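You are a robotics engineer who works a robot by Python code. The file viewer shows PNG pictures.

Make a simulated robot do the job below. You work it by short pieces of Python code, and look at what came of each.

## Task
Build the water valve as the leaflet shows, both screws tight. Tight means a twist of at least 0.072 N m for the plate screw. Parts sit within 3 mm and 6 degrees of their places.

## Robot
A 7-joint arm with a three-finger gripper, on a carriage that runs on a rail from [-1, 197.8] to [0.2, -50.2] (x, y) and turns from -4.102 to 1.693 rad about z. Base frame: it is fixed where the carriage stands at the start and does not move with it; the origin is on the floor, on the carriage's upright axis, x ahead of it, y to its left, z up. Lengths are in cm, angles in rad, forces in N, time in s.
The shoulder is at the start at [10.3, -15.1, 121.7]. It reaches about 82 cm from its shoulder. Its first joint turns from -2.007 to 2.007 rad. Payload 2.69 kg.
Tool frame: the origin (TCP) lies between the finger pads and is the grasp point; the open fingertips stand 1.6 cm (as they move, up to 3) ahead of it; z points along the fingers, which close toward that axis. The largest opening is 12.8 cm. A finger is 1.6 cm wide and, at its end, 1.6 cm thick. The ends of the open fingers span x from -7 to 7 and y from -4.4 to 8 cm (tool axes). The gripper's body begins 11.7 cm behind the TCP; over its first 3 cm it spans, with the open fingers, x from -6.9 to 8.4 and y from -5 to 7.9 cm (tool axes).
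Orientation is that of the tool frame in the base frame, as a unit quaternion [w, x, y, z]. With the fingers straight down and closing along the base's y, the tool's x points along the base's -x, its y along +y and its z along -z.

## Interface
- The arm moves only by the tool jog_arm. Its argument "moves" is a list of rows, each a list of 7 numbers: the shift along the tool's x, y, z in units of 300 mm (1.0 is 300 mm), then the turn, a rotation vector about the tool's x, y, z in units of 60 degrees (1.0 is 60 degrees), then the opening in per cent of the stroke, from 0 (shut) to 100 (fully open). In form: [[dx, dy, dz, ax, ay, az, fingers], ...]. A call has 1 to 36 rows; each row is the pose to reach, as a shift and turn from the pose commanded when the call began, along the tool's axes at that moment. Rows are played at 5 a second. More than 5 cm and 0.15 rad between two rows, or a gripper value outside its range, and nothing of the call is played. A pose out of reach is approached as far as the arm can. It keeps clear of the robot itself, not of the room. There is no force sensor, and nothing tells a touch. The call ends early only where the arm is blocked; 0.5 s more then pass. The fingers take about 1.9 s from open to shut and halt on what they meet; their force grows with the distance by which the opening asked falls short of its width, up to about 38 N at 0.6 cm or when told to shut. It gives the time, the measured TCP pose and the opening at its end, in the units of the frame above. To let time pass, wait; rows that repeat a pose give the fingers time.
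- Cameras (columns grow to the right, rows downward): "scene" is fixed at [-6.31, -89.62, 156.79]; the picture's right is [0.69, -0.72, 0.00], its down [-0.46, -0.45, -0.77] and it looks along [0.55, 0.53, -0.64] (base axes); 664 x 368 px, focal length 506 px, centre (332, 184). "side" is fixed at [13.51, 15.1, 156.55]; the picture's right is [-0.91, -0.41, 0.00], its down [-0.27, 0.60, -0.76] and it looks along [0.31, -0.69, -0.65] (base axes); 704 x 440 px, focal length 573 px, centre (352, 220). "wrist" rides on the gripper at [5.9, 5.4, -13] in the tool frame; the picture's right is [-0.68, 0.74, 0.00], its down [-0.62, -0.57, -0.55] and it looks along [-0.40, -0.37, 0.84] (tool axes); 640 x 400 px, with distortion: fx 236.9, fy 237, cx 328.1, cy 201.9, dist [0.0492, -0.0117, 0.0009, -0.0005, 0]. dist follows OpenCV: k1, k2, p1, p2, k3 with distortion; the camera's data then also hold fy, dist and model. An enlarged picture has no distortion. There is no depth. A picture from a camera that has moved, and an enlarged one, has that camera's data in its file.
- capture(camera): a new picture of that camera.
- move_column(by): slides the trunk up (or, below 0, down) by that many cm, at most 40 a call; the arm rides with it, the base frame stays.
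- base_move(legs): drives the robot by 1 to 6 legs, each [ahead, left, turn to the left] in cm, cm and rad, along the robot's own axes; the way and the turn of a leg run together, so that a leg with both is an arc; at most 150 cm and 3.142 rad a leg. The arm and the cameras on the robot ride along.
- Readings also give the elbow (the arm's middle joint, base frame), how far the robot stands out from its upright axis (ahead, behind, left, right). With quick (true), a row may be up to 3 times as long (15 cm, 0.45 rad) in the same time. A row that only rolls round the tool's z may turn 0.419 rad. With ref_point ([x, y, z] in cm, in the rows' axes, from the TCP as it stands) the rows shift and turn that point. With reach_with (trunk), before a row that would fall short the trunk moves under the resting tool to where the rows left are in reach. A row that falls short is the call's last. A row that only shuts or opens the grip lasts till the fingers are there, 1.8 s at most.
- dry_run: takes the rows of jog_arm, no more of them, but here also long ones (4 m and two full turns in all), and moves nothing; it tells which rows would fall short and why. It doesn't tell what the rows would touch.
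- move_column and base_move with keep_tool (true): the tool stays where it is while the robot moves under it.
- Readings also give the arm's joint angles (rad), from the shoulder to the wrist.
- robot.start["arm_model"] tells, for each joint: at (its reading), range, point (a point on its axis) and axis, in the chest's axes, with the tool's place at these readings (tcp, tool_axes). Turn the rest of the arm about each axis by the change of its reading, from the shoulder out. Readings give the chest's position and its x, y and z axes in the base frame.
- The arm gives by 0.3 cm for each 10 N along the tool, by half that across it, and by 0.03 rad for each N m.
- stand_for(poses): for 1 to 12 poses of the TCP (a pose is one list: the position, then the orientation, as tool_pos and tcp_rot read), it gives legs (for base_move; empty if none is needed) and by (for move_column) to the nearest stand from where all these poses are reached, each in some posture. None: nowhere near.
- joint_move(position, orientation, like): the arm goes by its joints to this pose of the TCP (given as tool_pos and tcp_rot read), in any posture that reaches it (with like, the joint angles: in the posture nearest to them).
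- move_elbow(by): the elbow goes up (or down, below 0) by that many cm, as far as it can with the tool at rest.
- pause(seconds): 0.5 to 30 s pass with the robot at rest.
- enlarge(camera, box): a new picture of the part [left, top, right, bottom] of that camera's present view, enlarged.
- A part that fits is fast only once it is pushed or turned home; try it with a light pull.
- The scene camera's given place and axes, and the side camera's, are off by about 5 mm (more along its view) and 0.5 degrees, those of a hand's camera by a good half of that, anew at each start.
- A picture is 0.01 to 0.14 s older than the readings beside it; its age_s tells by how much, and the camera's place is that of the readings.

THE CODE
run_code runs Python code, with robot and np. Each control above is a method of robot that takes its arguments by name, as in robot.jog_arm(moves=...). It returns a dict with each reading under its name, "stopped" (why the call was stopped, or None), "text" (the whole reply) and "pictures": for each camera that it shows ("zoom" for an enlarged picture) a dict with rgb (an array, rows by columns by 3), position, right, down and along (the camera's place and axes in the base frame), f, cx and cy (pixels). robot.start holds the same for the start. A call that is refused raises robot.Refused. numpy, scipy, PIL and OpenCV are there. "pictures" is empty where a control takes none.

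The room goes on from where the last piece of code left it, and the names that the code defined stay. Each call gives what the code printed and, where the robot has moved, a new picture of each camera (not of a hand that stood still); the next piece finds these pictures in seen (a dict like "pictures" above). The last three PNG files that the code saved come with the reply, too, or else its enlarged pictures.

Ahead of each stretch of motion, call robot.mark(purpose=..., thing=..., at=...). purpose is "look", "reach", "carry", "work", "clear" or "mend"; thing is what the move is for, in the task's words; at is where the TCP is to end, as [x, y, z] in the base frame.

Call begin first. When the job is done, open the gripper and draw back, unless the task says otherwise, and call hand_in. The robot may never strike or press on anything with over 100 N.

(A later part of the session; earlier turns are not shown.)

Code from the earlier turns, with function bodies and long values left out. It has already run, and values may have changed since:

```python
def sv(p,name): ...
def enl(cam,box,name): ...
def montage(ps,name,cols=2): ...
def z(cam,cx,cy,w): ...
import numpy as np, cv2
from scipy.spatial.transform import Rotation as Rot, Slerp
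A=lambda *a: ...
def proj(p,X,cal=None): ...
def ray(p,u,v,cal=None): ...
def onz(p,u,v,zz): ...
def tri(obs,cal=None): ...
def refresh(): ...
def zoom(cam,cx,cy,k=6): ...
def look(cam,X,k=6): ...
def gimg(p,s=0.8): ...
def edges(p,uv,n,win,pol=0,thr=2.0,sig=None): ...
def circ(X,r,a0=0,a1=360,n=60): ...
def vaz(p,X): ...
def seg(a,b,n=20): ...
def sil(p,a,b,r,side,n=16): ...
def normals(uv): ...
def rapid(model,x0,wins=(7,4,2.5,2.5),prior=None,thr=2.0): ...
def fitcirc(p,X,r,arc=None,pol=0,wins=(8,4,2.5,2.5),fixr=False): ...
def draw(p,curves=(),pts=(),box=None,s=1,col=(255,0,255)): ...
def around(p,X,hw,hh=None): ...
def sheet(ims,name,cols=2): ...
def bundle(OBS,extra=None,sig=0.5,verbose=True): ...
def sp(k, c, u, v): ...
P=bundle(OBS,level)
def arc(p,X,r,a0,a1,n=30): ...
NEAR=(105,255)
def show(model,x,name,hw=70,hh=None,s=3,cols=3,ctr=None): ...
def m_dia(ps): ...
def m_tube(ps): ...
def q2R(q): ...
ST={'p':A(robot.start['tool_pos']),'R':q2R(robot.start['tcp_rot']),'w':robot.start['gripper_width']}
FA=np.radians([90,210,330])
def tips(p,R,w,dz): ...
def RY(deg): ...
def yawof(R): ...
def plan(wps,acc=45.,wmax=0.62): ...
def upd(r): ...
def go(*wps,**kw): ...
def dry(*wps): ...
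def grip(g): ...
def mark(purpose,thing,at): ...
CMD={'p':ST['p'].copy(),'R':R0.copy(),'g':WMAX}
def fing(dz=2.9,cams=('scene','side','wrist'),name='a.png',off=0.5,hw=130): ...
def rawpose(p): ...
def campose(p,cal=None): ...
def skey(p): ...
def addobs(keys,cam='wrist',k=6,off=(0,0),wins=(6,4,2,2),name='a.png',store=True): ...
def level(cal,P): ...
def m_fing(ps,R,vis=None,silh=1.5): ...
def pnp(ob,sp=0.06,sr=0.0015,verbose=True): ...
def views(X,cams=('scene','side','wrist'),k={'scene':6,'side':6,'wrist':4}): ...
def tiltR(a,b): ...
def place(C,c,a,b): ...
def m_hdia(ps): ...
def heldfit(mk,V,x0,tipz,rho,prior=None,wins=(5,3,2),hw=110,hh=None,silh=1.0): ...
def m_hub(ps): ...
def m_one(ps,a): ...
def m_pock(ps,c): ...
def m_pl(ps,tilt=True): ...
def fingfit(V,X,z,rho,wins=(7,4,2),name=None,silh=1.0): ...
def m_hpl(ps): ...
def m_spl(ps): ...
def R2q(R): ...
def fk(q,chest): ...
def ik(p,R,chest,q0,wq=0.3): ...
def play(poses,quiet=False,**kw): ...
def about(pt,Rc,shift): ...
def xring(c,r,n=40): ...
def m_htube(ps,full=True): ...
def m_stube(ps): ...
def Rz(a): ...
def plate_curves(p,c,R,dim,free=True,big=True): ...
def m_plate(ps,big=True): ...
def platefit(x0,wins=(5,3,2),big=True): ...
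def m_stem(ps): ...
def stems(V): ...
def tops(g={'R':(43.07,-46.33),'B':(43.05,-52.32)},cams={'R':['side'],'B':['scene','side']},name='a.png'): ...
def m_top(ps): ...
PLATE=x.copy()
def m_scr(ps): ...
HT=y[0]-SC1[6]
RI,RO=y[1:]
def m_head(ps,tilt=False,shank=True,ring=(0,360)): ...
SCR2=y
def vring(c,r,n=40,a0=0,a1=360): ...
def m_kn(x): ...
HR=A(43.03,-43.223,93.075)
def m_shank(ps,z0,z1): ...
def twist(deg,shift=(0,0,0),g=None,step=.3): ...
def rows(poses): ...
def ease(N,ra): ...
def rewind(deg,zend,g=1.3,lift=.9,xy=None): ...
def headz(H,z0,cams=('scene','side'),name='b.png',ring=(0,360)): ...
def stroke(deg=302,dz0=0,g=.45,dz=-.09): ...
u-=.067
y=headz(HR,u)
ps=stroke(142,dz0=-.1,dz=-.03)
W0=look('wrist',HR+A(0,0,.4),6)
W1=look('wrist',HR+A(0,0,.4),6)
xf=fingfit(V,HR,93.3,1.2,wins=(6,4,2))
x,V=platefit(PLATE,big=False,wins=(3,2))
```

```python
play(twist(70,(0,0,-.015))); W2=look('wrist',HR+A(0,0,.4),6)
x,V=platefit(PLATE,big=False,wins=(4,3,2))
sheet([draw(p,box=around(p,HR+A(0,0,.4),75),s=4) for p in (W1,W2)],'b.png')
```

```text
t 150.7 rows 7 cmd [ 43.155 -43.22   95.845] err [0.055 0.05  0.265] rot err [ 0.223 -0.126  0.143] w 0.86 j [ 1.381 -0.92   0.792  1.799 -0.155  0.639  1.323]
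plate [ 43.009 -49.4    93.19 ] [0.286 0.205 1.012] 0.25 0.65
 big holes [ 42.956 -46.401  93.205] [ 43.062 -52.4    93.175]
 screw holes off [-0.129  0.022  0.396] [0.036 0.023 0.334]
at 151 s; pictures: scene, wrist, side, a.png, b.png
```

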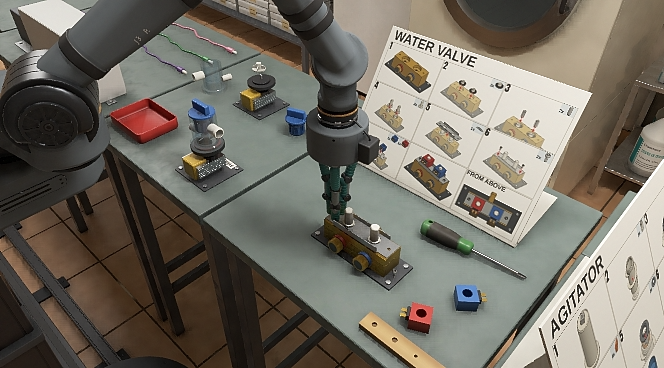

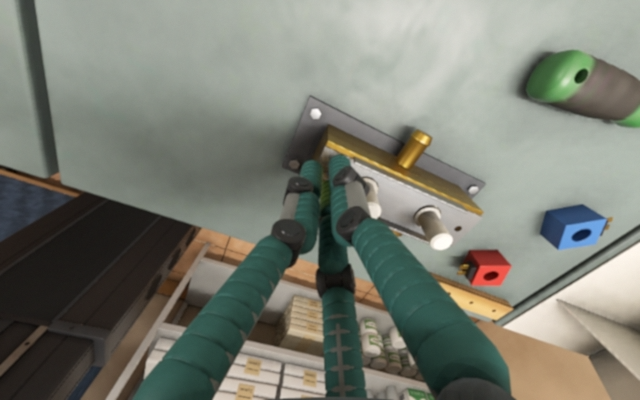

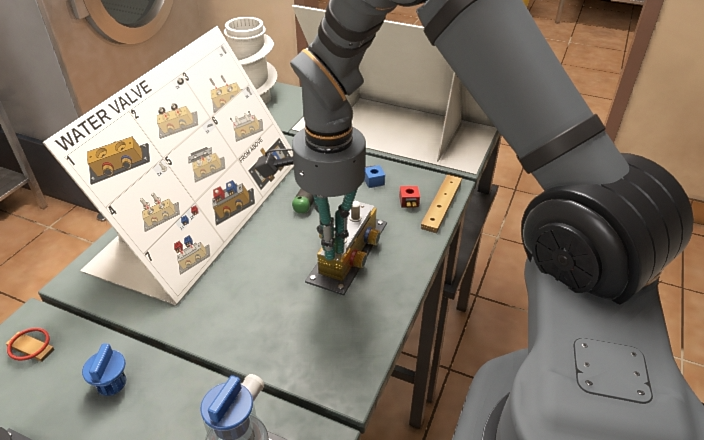

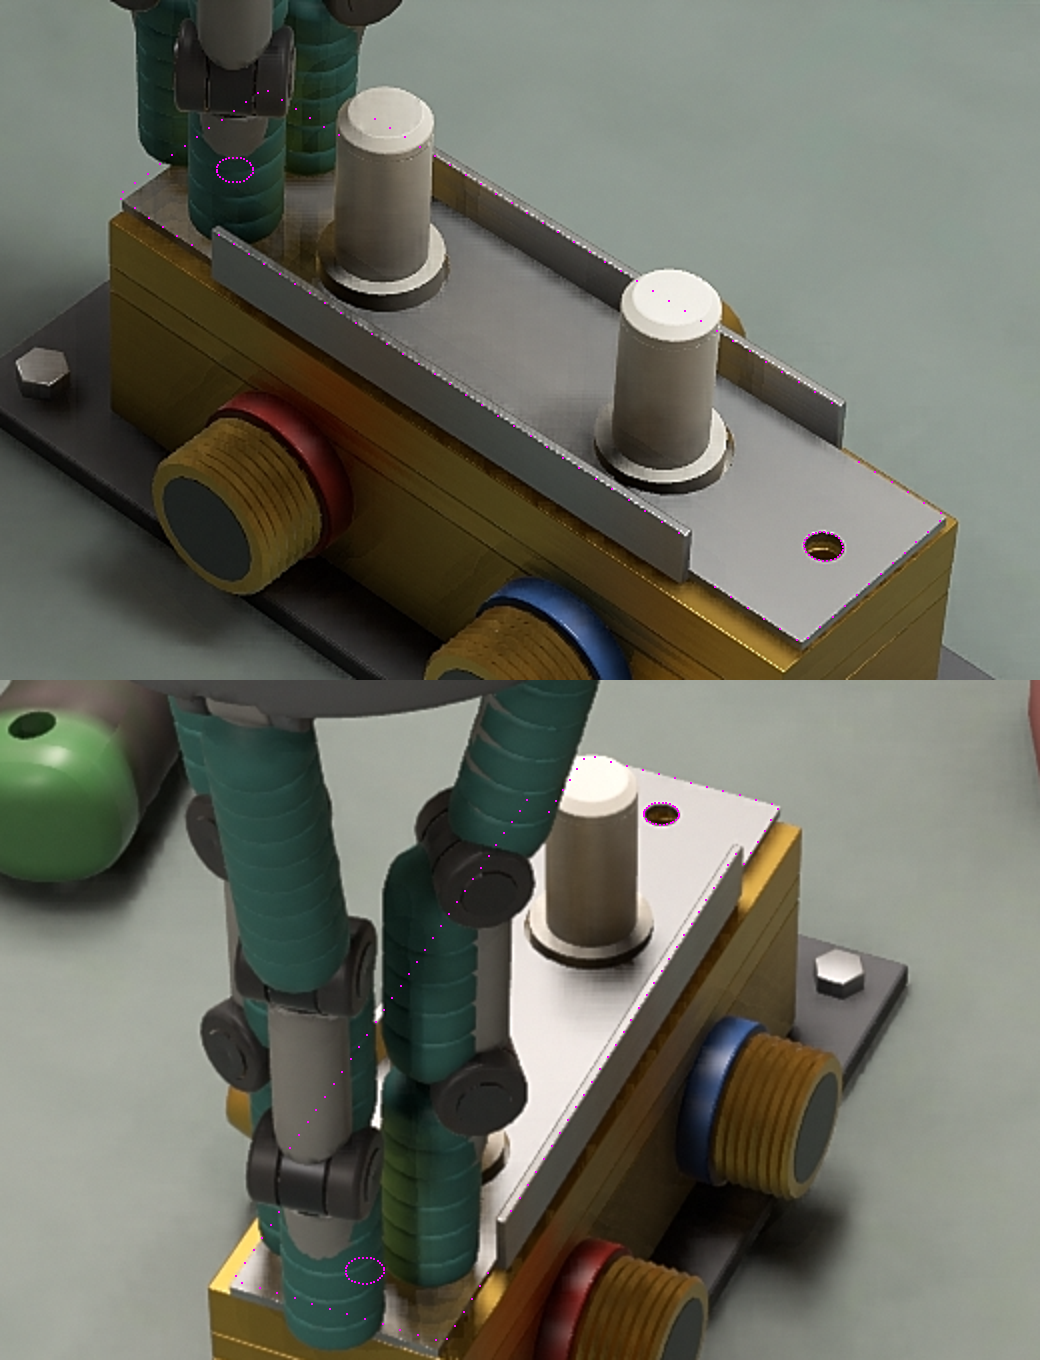

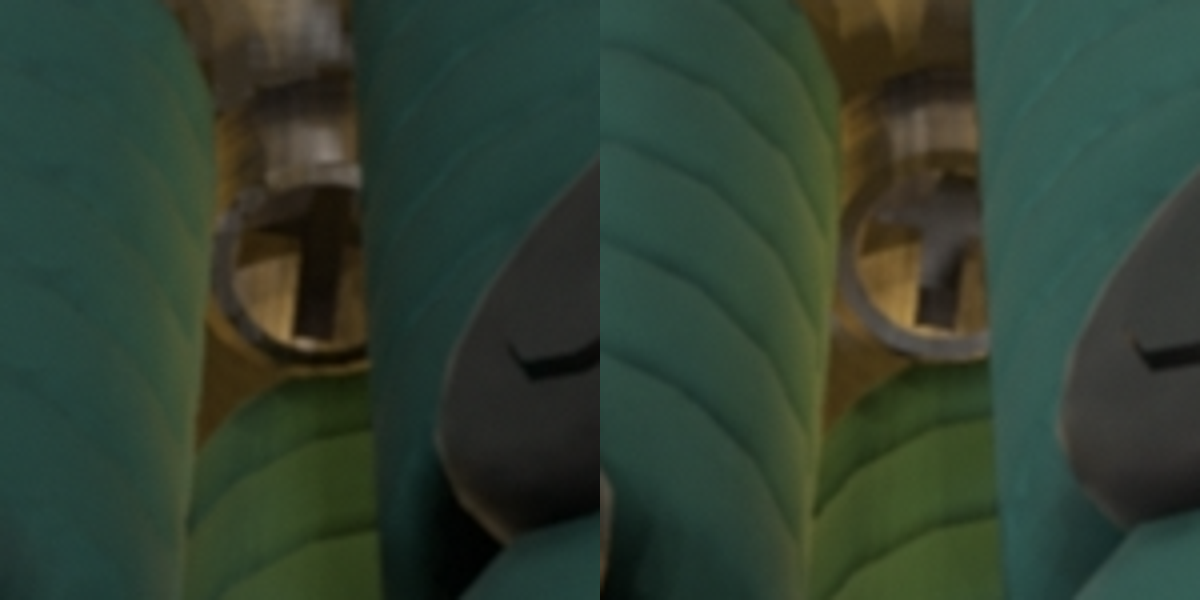

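```python
mark('clear','first screw',CMD['p']+A(0,0,4))
c=CMD['p'].copy()
play([(c+A(0,0,.1),CMD['R'],CMD['g']),(c+A(0,0,.1),CMD['R'],1.25)])
AL=np.radians(12); R2=tiltR(AL,0)@RY(60); zt=R2[:,2]
C2=A(SCR2[0],SCR2[1]-.39,89.49)           # rim centre when closed, before the last small shift toward the body
T2=C2-2.68*zt+A(.11,-.01,0)
mark('reach','second screw',T2)
go(dict(p=c+A(0,0,2.2),v=7,b=.8),dict(p=c+A(0,0,6.2),R=RY(-85),b=2.5,v=10,g=1.6),dict(p=A(T2[0],T2[1]-1.9,101.8),R=tiltR(AL*.7,0)@RY(25),b=2.5),dict(p=T2-6*zt,R=R2,b=1.5,v=10),dict(p=T2-1.0*zt,v=8),wmax=.72)
def m_fingT(ps,R,silh=1.5):
    tl=Rot.from_rotvec(np.cross(A(0,0,1),-R[:,2])).as_rotvec(); tl=tl/max(np.linalg.norm(tl),1e-9)*np.arccos(np.clip(-R[2,2],-1,1))
    def m(x):
        X,Y,Z,rho=x; o=[]
        for p in ps:
            for a in FA:
                c=A(X,Y,Z)+rho*(R@A(np.cos(a),np.sin(a),0))
                o.append((p,place(arc(p,c,.761,115,245),c,tl[0],tl[1]),0)); o+=[(p,sil(p,c-R[:,2]*.2,c-R[:,2]*silh,.787,s,8),0) for s in (1,-1)]
        return o
    return m
V=views(SCR2+A(0,0,1))
sheet([draw(V[c],box=around(V[c],SCR2+A(0,0,1),130,130),s=2) for c in V],'a.png',3)
```

```text
t 151.4 rows 2 cmd [ 43.155 -43.22   95.945] err [0.055 0.07  0.175] rot err [ 0.     0.    -0.175] w 1.23 j [ 1.379 -0.92   0.791  1.801 -0.164  0.639  1.333]
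t 157.3 rows 27 cmd [ 42.448 -58.972  93.09 ] err [ 0.052 -0.118  0.13 ] rot err [0.177 0.267 0.018] w 1.65 j [ 1.3   -0.426  1.292  0.805 -0.274  1.44  -2.393]
at 157 s; pictures: scene, wrist, side, a.png
```

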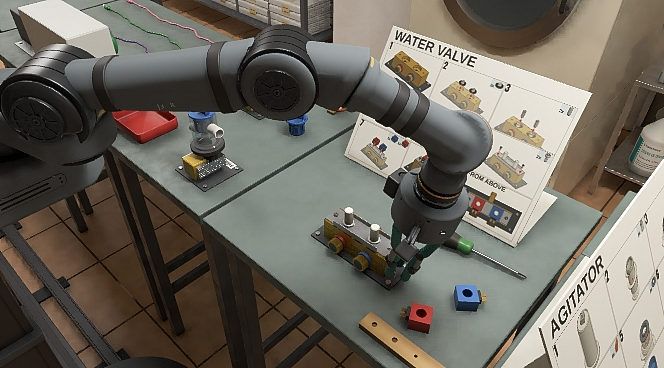

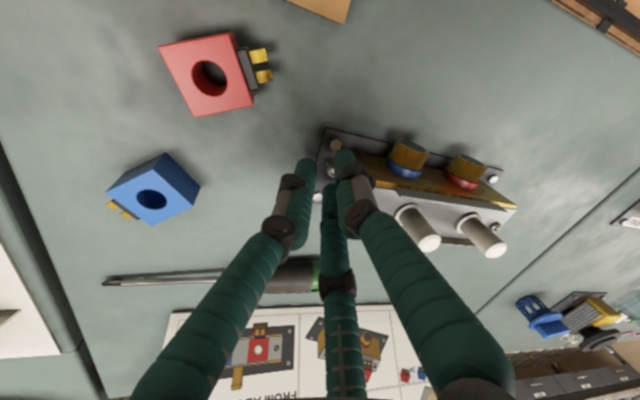

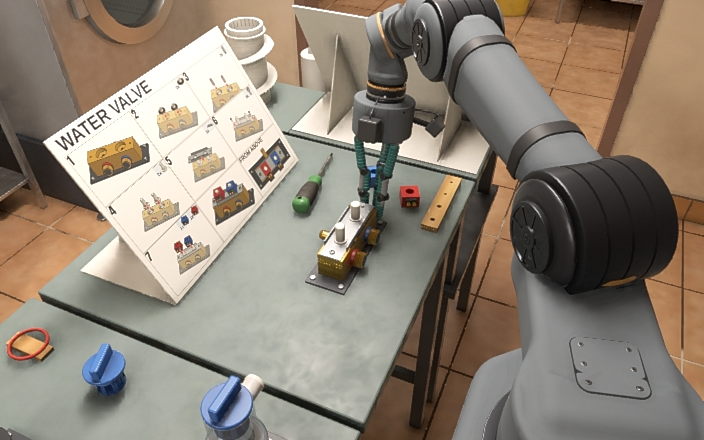

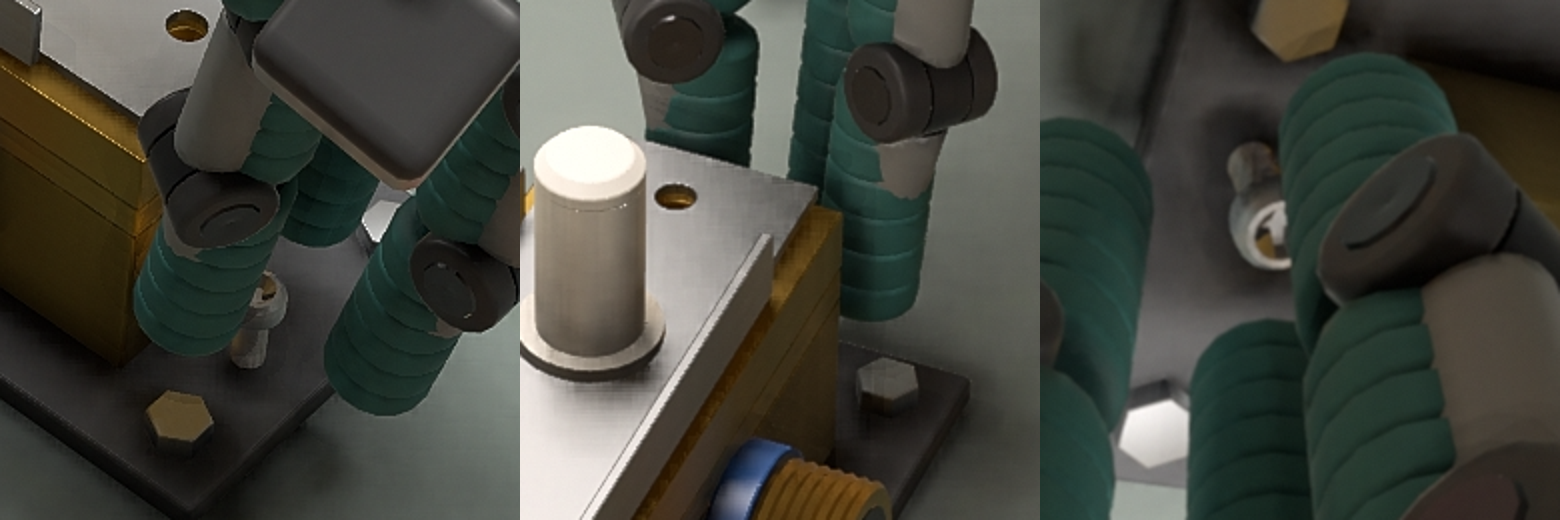

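```python
def fit2(z_back,rho,name='a.png'):
    V=views(SCR2+A(0,0,1),('scene','side'))
    mfull=m_fingT(list(V.values()),CMD['R'])
    m=lambda x:[o for k,o in enumerate(mfull(x)) if k<9 or (k-9)//3==0]
    c0=CMD['p']-A(.11,-.01,0)+2.76*CMD['R'][:,2]
    y,i=rapid(m,[*c0,rho],wins=(8,5,3,2)); print('rim centre',y,'expected',c0,i['med'],i['inl'])
    sheet(show(m,y,None,120,120,s=2.5),name)
    for a in FA:
        f=y[:3]+y[3]*(CMD['R']@A(np.cos(a),np.sin(a),0)); q=f+CMD['R'][:,2]*((f[2]-89.65)/np.cos(AL))
        print('  finger',f,'at head level: gap to head',round(np.hypot(*(q-SCR2)[:2])-1.24,3),'gap to wall',round(-56.607-(f+CMD['R'][:,2]*z_back)[1]-.775,3))
    return y
y2=fit2(1.0,1.63)
```

```text
rim centre [ 42.315 -58.393  90.325   1.621] expected [ 42.338 -58.388  90.39 ] 0.18 0.83
  finger [ 40.911 -57.6    90.494] at head level: gap to head 0.238 gap to wall 0.01
  finger [ 43.719 -57.6    90.494] at head level: gap to head 0.194 gap to wall 0.01
  finger [ 42.315 -59.979  89.988] at head level: gap to head 0.861 gap to wall 2.389
at 157 s; pictures: a.png
```

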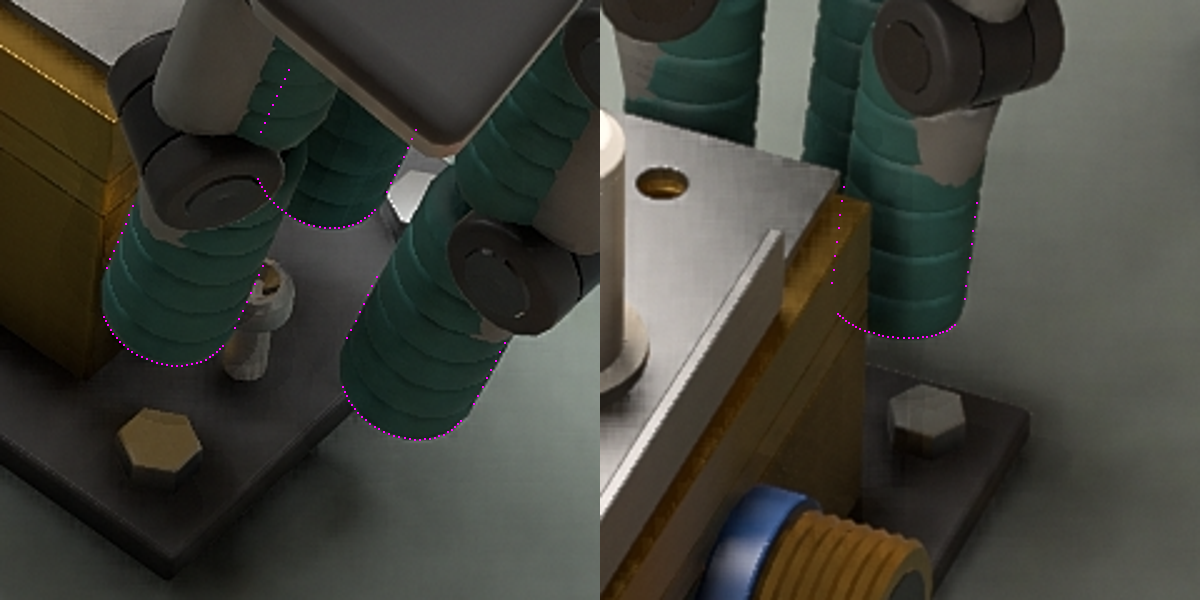

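```python
go(dict(p=CMD['p']+.95*zt+A(.02,-.04,0),v=2))
y2=fit2(0,1.62)
ok=abs(y2[0]-SCR2[0])<.07 and abs(y2[1]+58.235)<.08 and abs(y2[2]-89.39)<.1
print(ok)
if ok:
    c=CMD['p'].copy(); R=CMD['R']
    play([(c+A(0,.08,0),R,CMD['g']),(c+A(0,.08,0),R,1.22),(c+A(0,.17,0),R,1.22),(c+A(0,.17,0),R,.52)])
    V=views(SCR2+A(0,0,.2),('scene','side','wrist'),{'scene':6,'side':6,'wrist':6})
    sheet([draw(V[c],box=around(V[c],SCR2+A(0,-.2,0),90,90),s=3) for c in V],'b.png',3)
```

```text
t 158.1 rows 3 cmd [ 42.468 -58.814  92.16 ] err [-0.048 -0.066  0.06 ] rot err [ 0.017  0.325 -0.133] w 1.65 j [ 1.302 -0.431  1.307  0.808 -0.264  1.415 -2.384]
rim centre [ 42.324 -58.219  89.421   1.618] expected [ 42.358 -58.23   89.461] 0.31 0.74
  finger [ 40.923 -57.428  89.589] at head level: gap to head 0.221 gap to wall 0.046
  finger [ 43.726 -57.428  89.589] at head level: gap to head 0.196 gap to wall 0.046
  finger [ 42.324 -59.802  89.084] at head level: gap to head 0.876 gap to wall 2.42
True
t 159.9 rows 4 cmd [ 42.468 -58.644  92.16 ] err [ 0.112 -0.026  0.1  ] rot err [-0.04   0.424 -0.123] w 1.1 j [ 1.311 -0.443  1.3    0.824 -0.258  1.403 -2.377]
at 160 s; pictures: scene, wrist, side, a.png, b.png
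```

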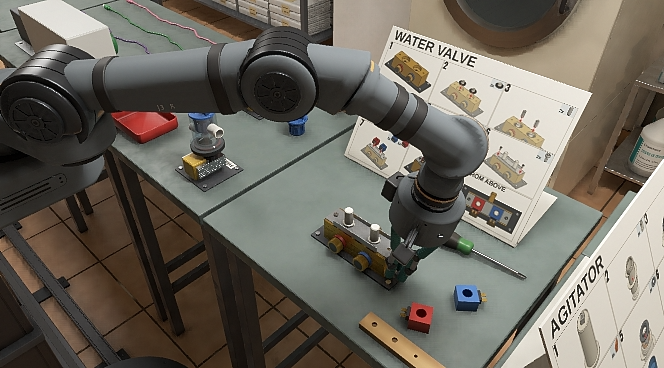

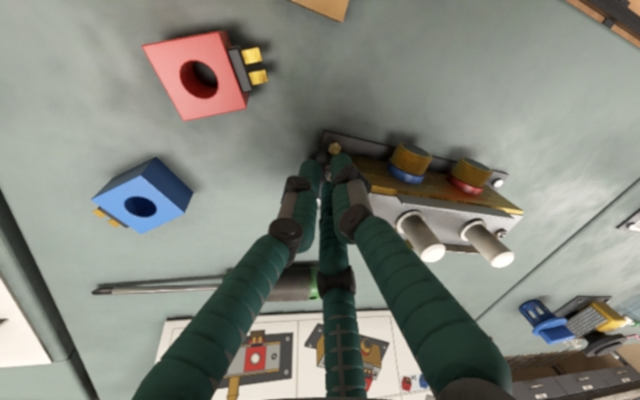

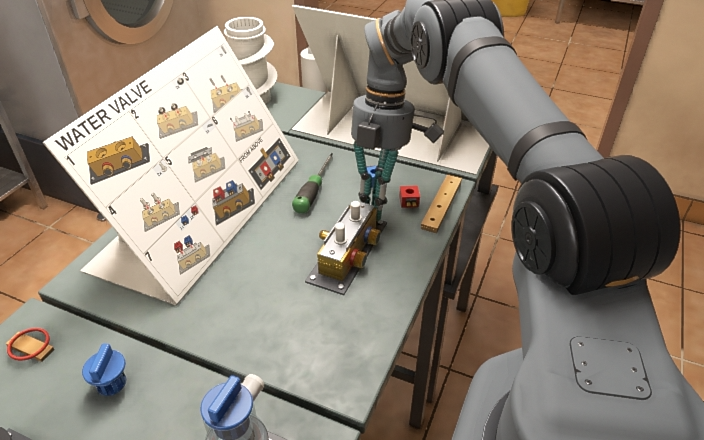

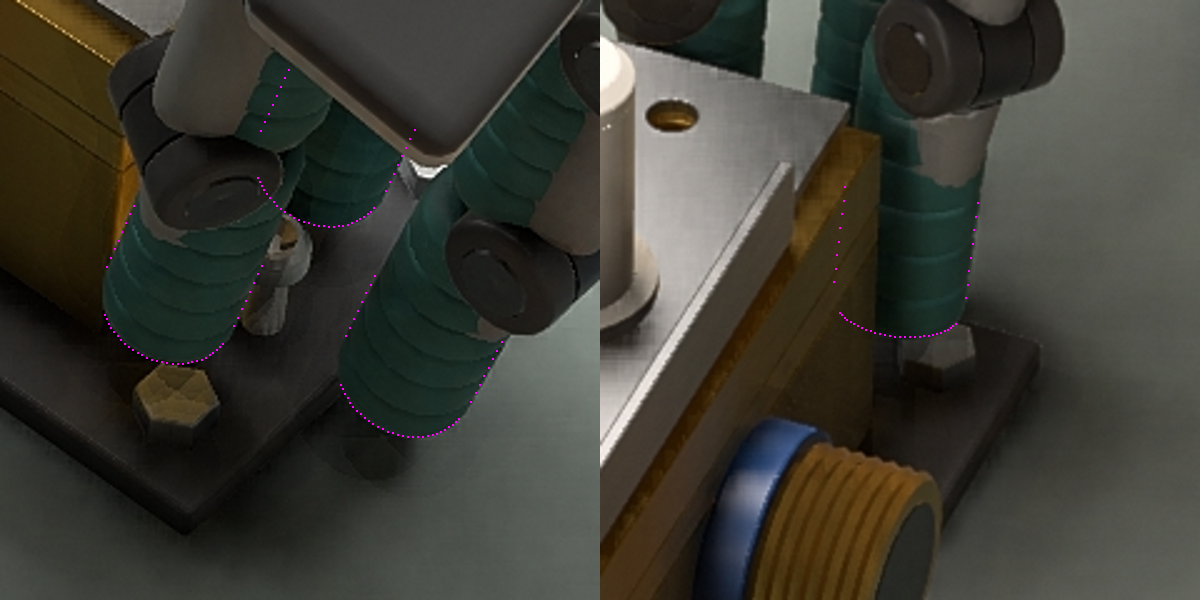

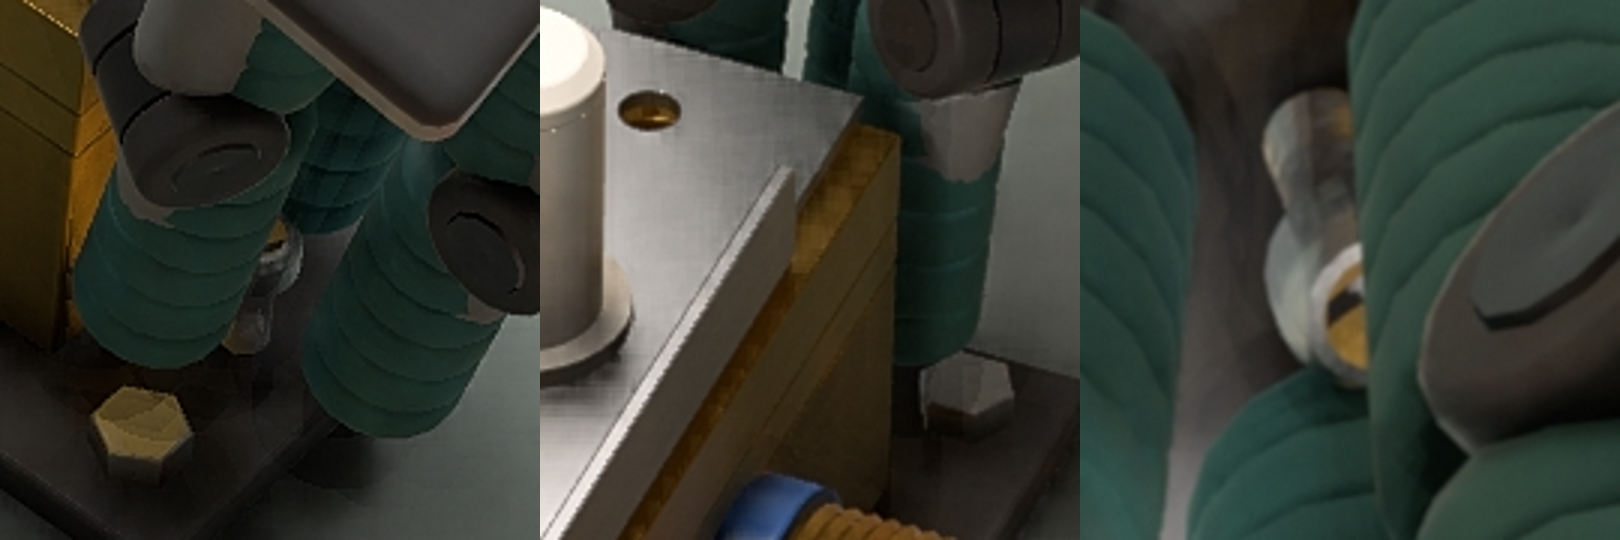

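```python
mark('carry','second screw',CMD['p']+A(.73,2.2,4))
c=CMD['p'].copy()
go(dict(p=c-1.0*zt+A(0,-.1,0),v=2.5,b=.5),dict(p=c+A(.2,-.7,6.4),v=6))
X=SCR2+A(.2,-.7,6.4)
V=views(X,('scene','side','wrist'),{'scene':6,'side':6,'wrist':6})
sheet([draw(V[c],box=around(V[c],X+A(0,-.1,-.2),70,70) if c!='wrist' else around(V[c],X,105,105),s=4 if c!='wrist' else 2.67) for c in V],'b.png',3)
```

```text
t 162.0 rows 8 cmd [ 42.668 -59.344  98.56 ] err [ 0.082 -0.056  0.19 ] rot err [-0.04   0.424 -0.123] w 1.1 j [ 1.264 -0.377  1.183  0.803 -0.335  1.58  -2.442]
at 162 s; pictures: scene, wrist, side, b.png
```

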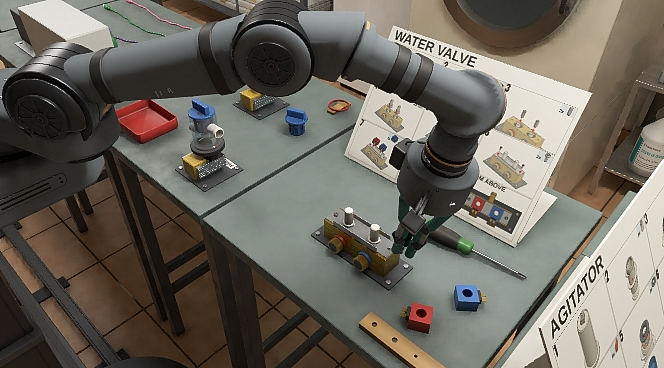

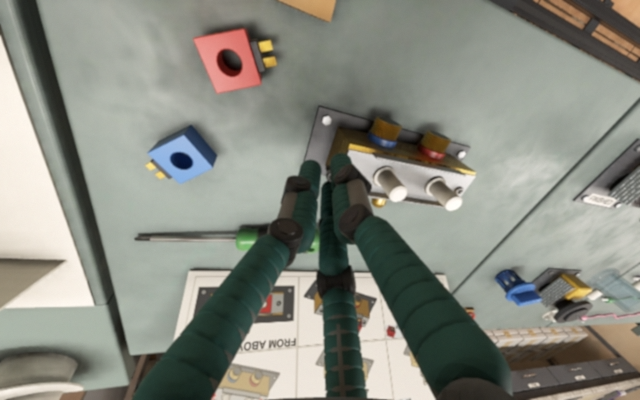

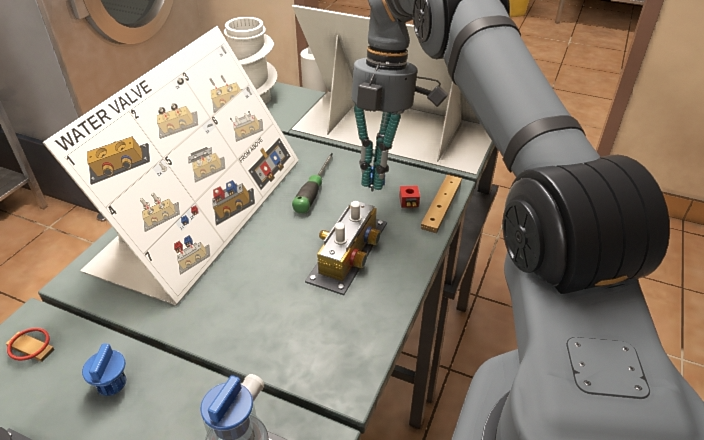

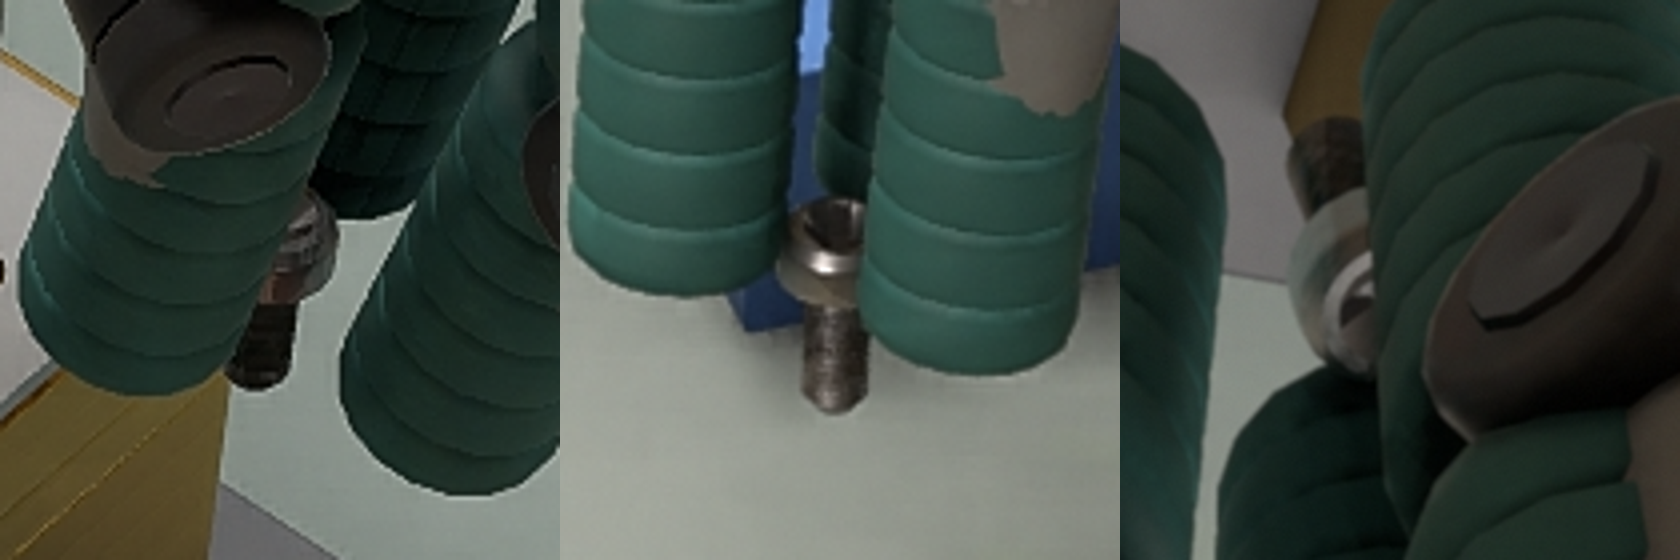

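```python
import inspect
HB=A(43.065,-55.622,93.08)
VB=views(A(43.07,-55.62,93.15),('scene','side'))
VS=views(A(42.54,-58.5,95.6),('scene','side'))
ims=[draw(VB[c],box=around(VB[c],A(43.07,-55.62,93.15),90),s=3) for c in VB]+[draw(VS[c],box=around(VS[c],A(42.54,-58.5,95.6),90),s=3) for c in VS]
sheet(ims,'a.png',2)
print(PLATE,P.keys(), HT,RI,RO,NEAR)
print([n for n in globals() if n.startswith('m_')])
```

```text
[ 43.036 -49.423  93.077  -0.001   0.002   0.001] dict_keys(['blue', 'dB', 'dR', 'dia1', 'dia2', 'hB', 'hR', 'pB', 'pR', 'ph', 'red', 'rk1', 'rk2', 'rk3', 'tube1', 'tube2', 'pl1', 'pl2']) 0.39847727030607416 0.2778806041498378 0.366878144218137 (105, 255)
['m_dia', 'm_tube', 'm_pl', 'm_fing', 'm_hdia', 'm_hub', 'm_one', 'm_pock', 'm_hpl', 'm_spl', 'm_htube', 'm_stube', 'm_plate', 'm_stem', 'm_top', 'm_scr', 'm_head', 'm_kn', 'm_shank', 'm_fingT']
at 162 s; pictures: a.png
```

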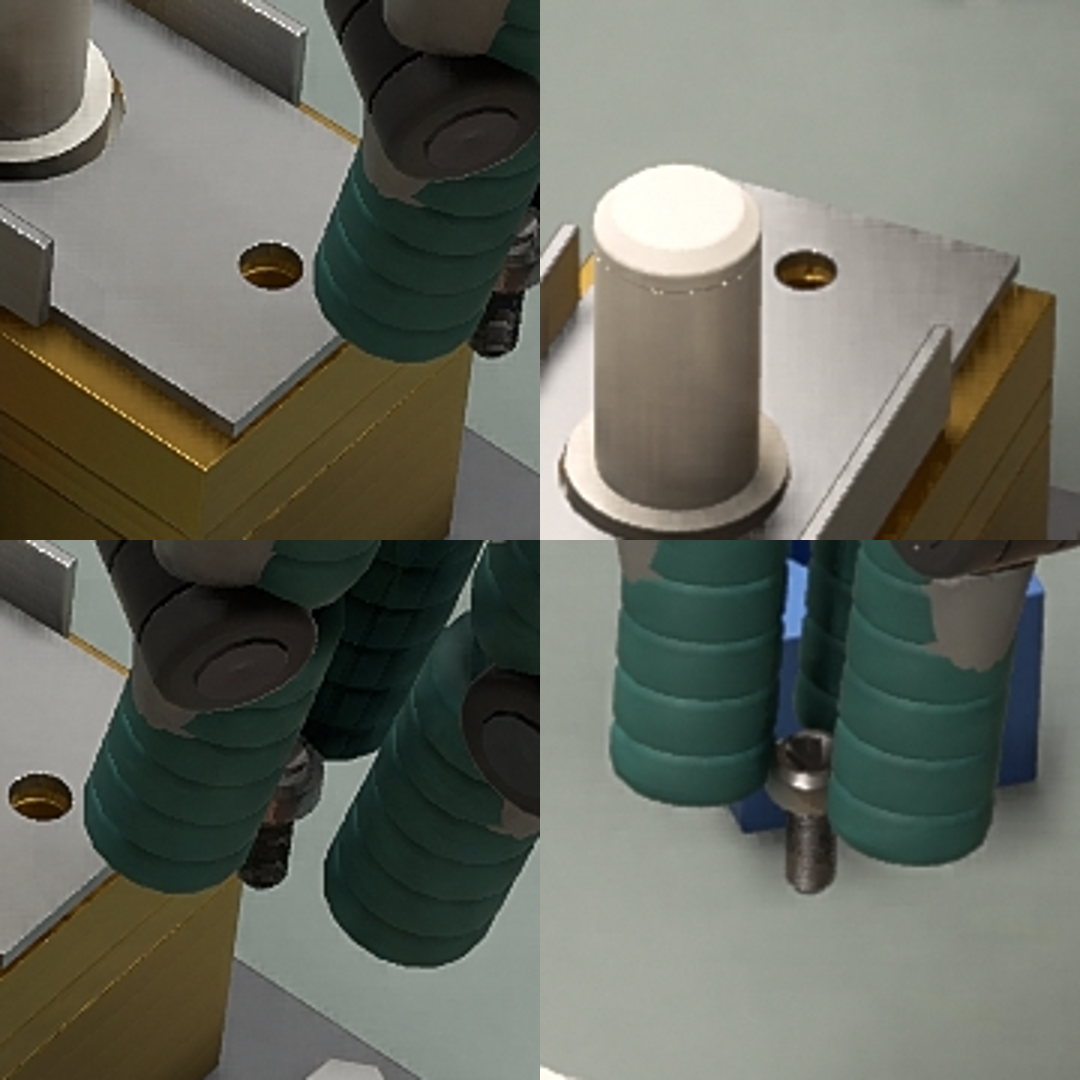

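```python
ps=list(VB.values())
mh=lambda x:[(p,circ(A(*x[:3]),x[3]),0) for p in ps]
xh,i=rapid(mh,[43.08,-55.62,93.15,.3],wins=(5,3,2)); print('hole',xh,i['med'],i['inl'])
ims=show(mh,xh,None,45,45,s=5)
ps2=list(VS.values())
ms=m_head(ps2,ring=(0,360)); 
for x0 in ([42.54,-58.5,95.94,0,0],[42.56,-58.45,95.85,0,0]):
    xs,i=rapid(ms,x0,wins=(6,4,2)); print('screw',xs[:3],np.degrees(xs[3:]),i['med'],i['inl'])
ims+=show(ms,xs,None,60,60,s=4)
sheet(ims,'a.png',2)
```

```text
hole [ 43.106 -55.601  93.154   0.3  ] 0.13 1.0
screw [ 42.513 -58.489  95.903] [-0.387 -0.183] 0.44 0.49
screw [ 42.51  -58.488  95.902] [-0.485 -0.392] 0.37 0.48
at 162 s; pictures: a.png
```

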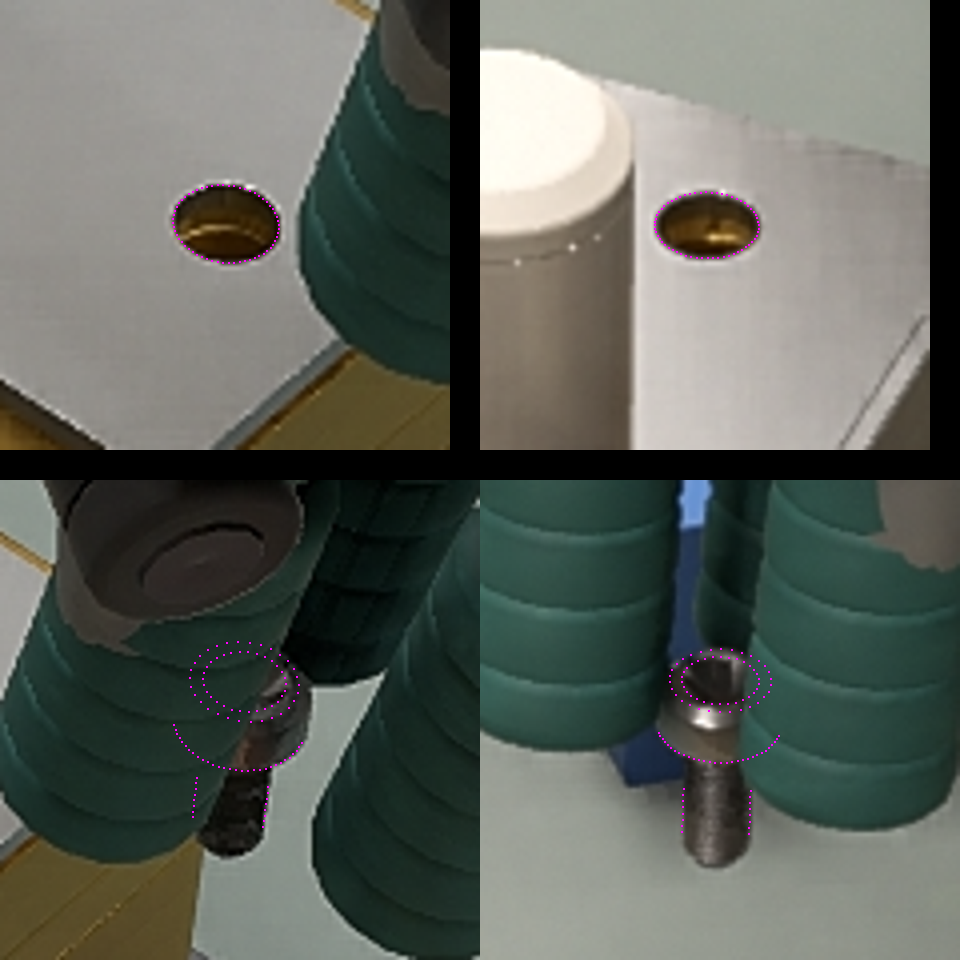

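```python
def m_s2(V):
    def m(x):
        X,Y,Z,a,b=x; c=A(X,Y,Z); ax=tiltR(a,b)[:,2]; o=[]
        p=V['side']; o+=[(p,sil(p,c-ax*1.0,c-ax*.55,.243,s,10),0) for s in (1,-1)]
        o+=[(p,place(arc(p,c,.448,130,215),c,a,b),0),(p,place(arc(p,c-ax*1.10,.225,125,235),c-ax*1.1,a,b),0)]
        p=V['scene']; o+=[(p,sil(p,c-ax*1.0,c-ax*.55,.243,SG,10),0),(p,place(arc(p,c,.448,*AR),c,a,b),0),(p,place(arc(p,c-ax*1.10,.225,125,235),c-ax*1.1,a,b),0)]
        return o
    return m
p=VS['scene']; c=A(42.51,-58.488,95.9)
print([proj(p,sil(p,c-A(0,0,1),c-A(0,0,.5),.243,s,3)).mean(0) for s in (1,-1)], proj(p,arc(p,c,.448,105,255,4)))
SG=1 if proj(p,sil(p,c-A(0,0,1),c-A(0,0,.5),.243,1,3))[0,0]>proj(p,sil(p,c-A(0,0,1),c-A(0,0,.5),.243,-1,3))[0,0] else -1
AR=(105,180) if proj(p,arc(p,c,.448,105,255,4))[0,0]>proj(p,arc(p,c,.448,105,255,4))[-1,0] else (180,255)
m2=m_s2(VS); xs,i=rapid(m2,[42.51,-58.488,95.9,0,0],wins=(4,3,2)); print('screw',xs[:3],np.degrees(xs[3:]),i['med'],i['inl'],'tip',xs[:3]-1.13*tiltR(*xs[3:])[:,2])
mf=m_fingT(list(VS.values()),CMD['R']); c0=CMD['p']+CMD['R'][:,2]*2.7+A(-.11,0,0)
xf,i=rapid(mf,[*c0,1.35],wins=(8,5,3,2)); print('fing',xf,c0,i['med'],i['inl'])
for a in FA:
    cc=xf[:3]+xf[3]*(CMD['R']@A(np.cos(a),np.sin(a),0)); print(cc-xs[:3],'lowest',cc[2]-xs[2]-.17-.62*np.sin(np.radians(12)))
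sheet(show(m2,xs,None,60,60,s=4)+show(mf,xf,None,120,120,s=2),'a.png',2)
```

```text
[array([338.415, 196.799]), array([320.687, 194.135])] [[315.749 177.395]
 [323.636 186.447]
 [337.581 188.537]
 [347.538 182.147]]
screw [ 42.512 -58.484  95.892] [-0.146 -0.403] 0.18 0.88 tip [ 42.52  -58.487  94.762]
fing [ 42.535 -58.758  95.881   1.308] [ 42.558 -58.783  95.919] 0.47 0.74
[-1.11   0.366  0.125] lowest -0.17429014528970552
[1.156 0.366 0.125] lowest -0.17429014528970552
[ 0.023 -1.554 -0.283] lowest -0.5822889155115288
at 162 s; pictures: a.png
```

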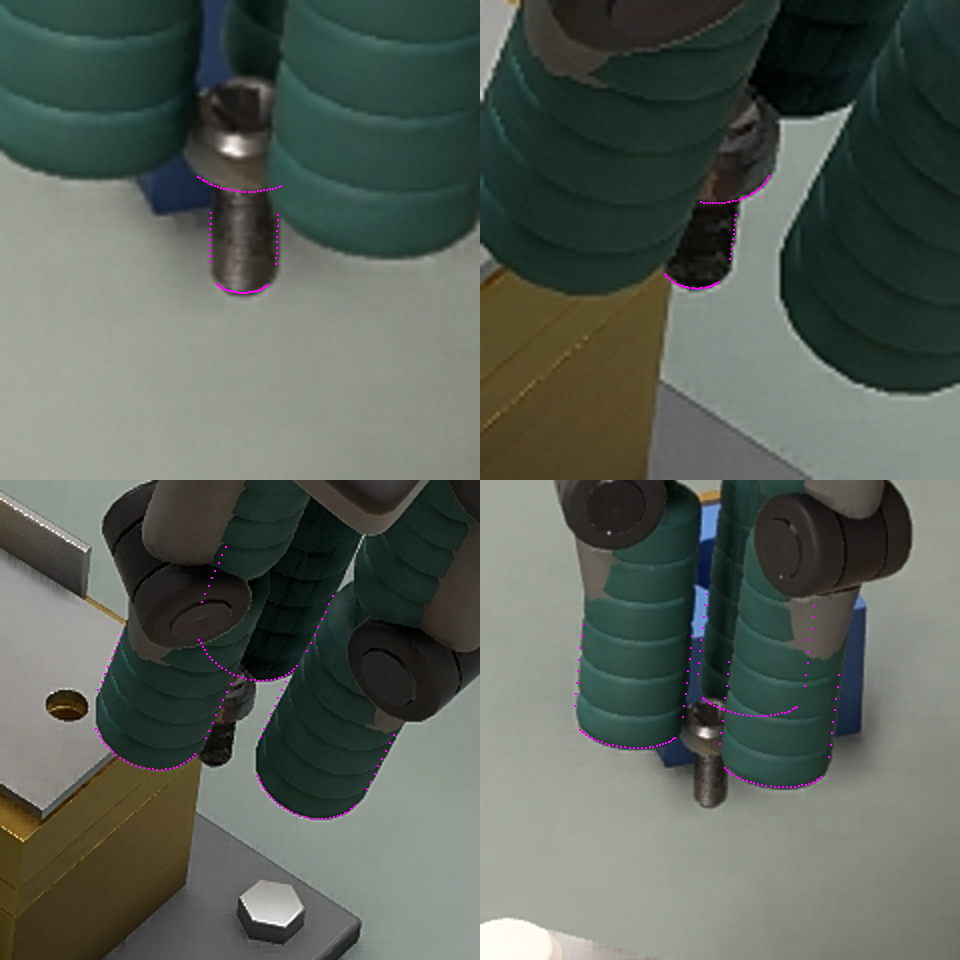

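```python
TB=A(43.095,-55.61)
sh=A(TB[0]-42.518,TB[1]+58.486,94.62-95.892); tgt=CMD['p']+sh
mark('carry','second screw',tgt+A(0,0,-1.1))
go(dict(p=tgt+A(0,-.15,.6),v=6,b=.4),dict(p=tgt,v=2))
X=A(*TB,94.62); VS=views(X-A(0,0,.5),('scene','side'))
m2=m_s2(VS); xs,i=rapid(m2,[*X,0,0],wins=(6,4,3,2)); print('screw',xs[:3],np.degrees(xs[3:]),i['med'],i['inl'],'tip',xs[:3]-1.13*tiltR(*xs[3:])[:,2])
sheet(show(m2,xs,None,70,70,s=4),'a.png',2)
```

```text
t 163.5 rows 5 cmd [ 43.245 -56.468  97.288] err [0.095 0.048 0.002] rot err [ 0.192  0.012 -0.009] w 1.1 j [ 1.332 -0.508  1.131  0.976 -0.248  1.415 -2.344]
screw [ 43.131 -55.608  94.647] [0.272 0.244] 0.22 0.89 tip [ 43.126 -55.602  93.517]
at 163 s; pictures: scene, wrist, side, a.png
```

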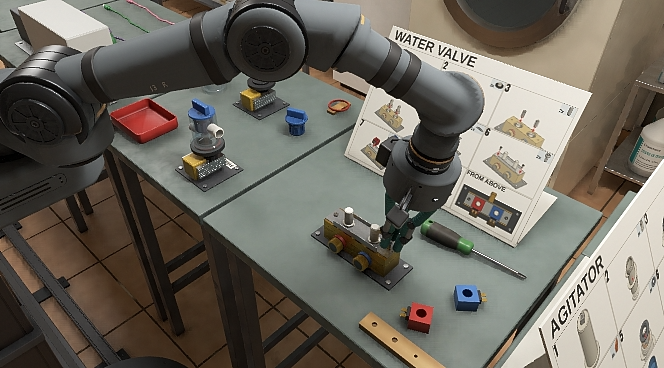

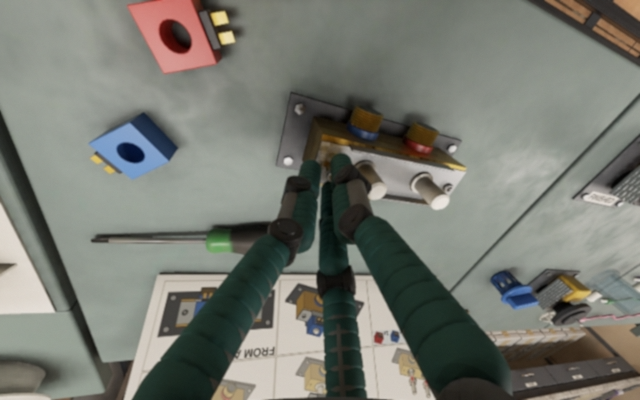

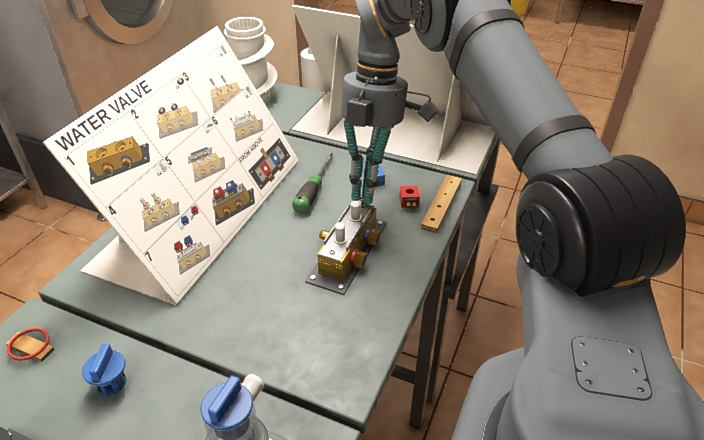

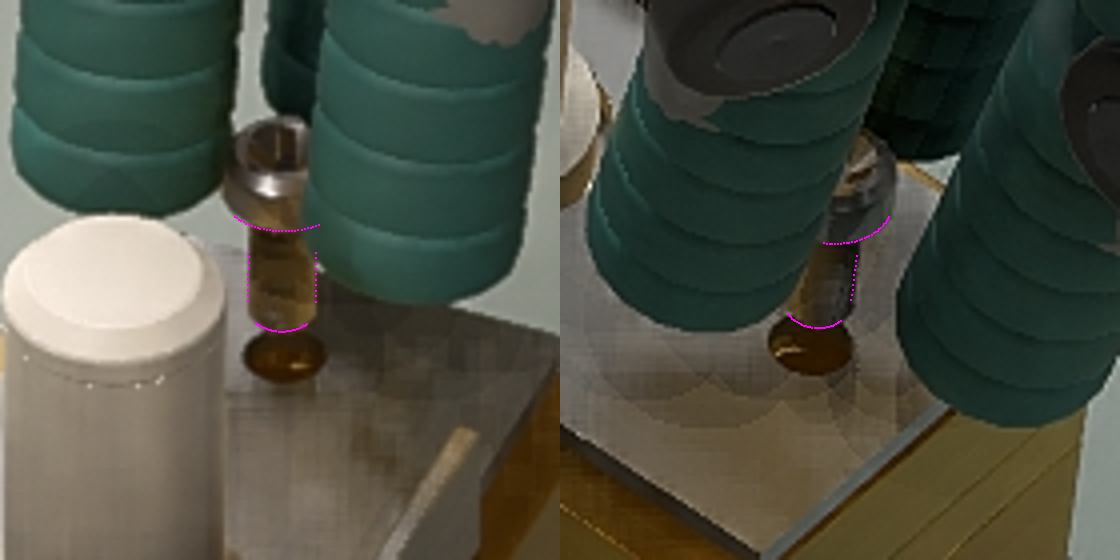

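```python
c=CMD['p'].copy()
go(dict(p=c+A(-.045,-.005,-.25),v=1.2,b=.1),dict(p=c+A(-.045,-.005,-.85),v=1.2))
X=A(*TB,93.8); VS=views(X-A(0,0,.2),('scene','side'))
def m_s3(V):
    def m(x):
        c=A(*x[:3]); o=[]
        p=V['side']; o+=[(p,sil(p,c-A(0,0,c[2]-93.2),c-A(0,0,.5),.243,s,10),0) for s in (1,-1)]+[(p,arc(p,c,.448,130,215),0),(p,arc(p,c+A(0,0,HT),RI,0,360),0)]
        p=V['scene']; o+=[(p,sil(p,c-A(0,0,c[2]-93.2),c-A(0,0,.5),.243,SG,10),0),(p,arc(p,c,.448,*AR),0)]
        return o
    return m
m3=m_s3(VS); xs,i=rapid(m3,X,wins=(6,4,3,2)); print('screw',xs,i['med'],i['inl'])
sheet(show(m3,xs,None,70,70,s=4),'a.png',2)
```

```text
t 164.5 rows 4 cmd [ 43.2   -56.473  96.438] err [ 0.11  -0.117  0.202] rot err [ 0.192  0.012 -0.009] w 1.1 j [ 1.332 -0.506  1.15   0.974 -0.241  1.396 -2.34 ]
screw [ 43.127 -55.627  93.826] 0.36 0.68
at 165 s; pictures: scene, wrist, side, a.png
```

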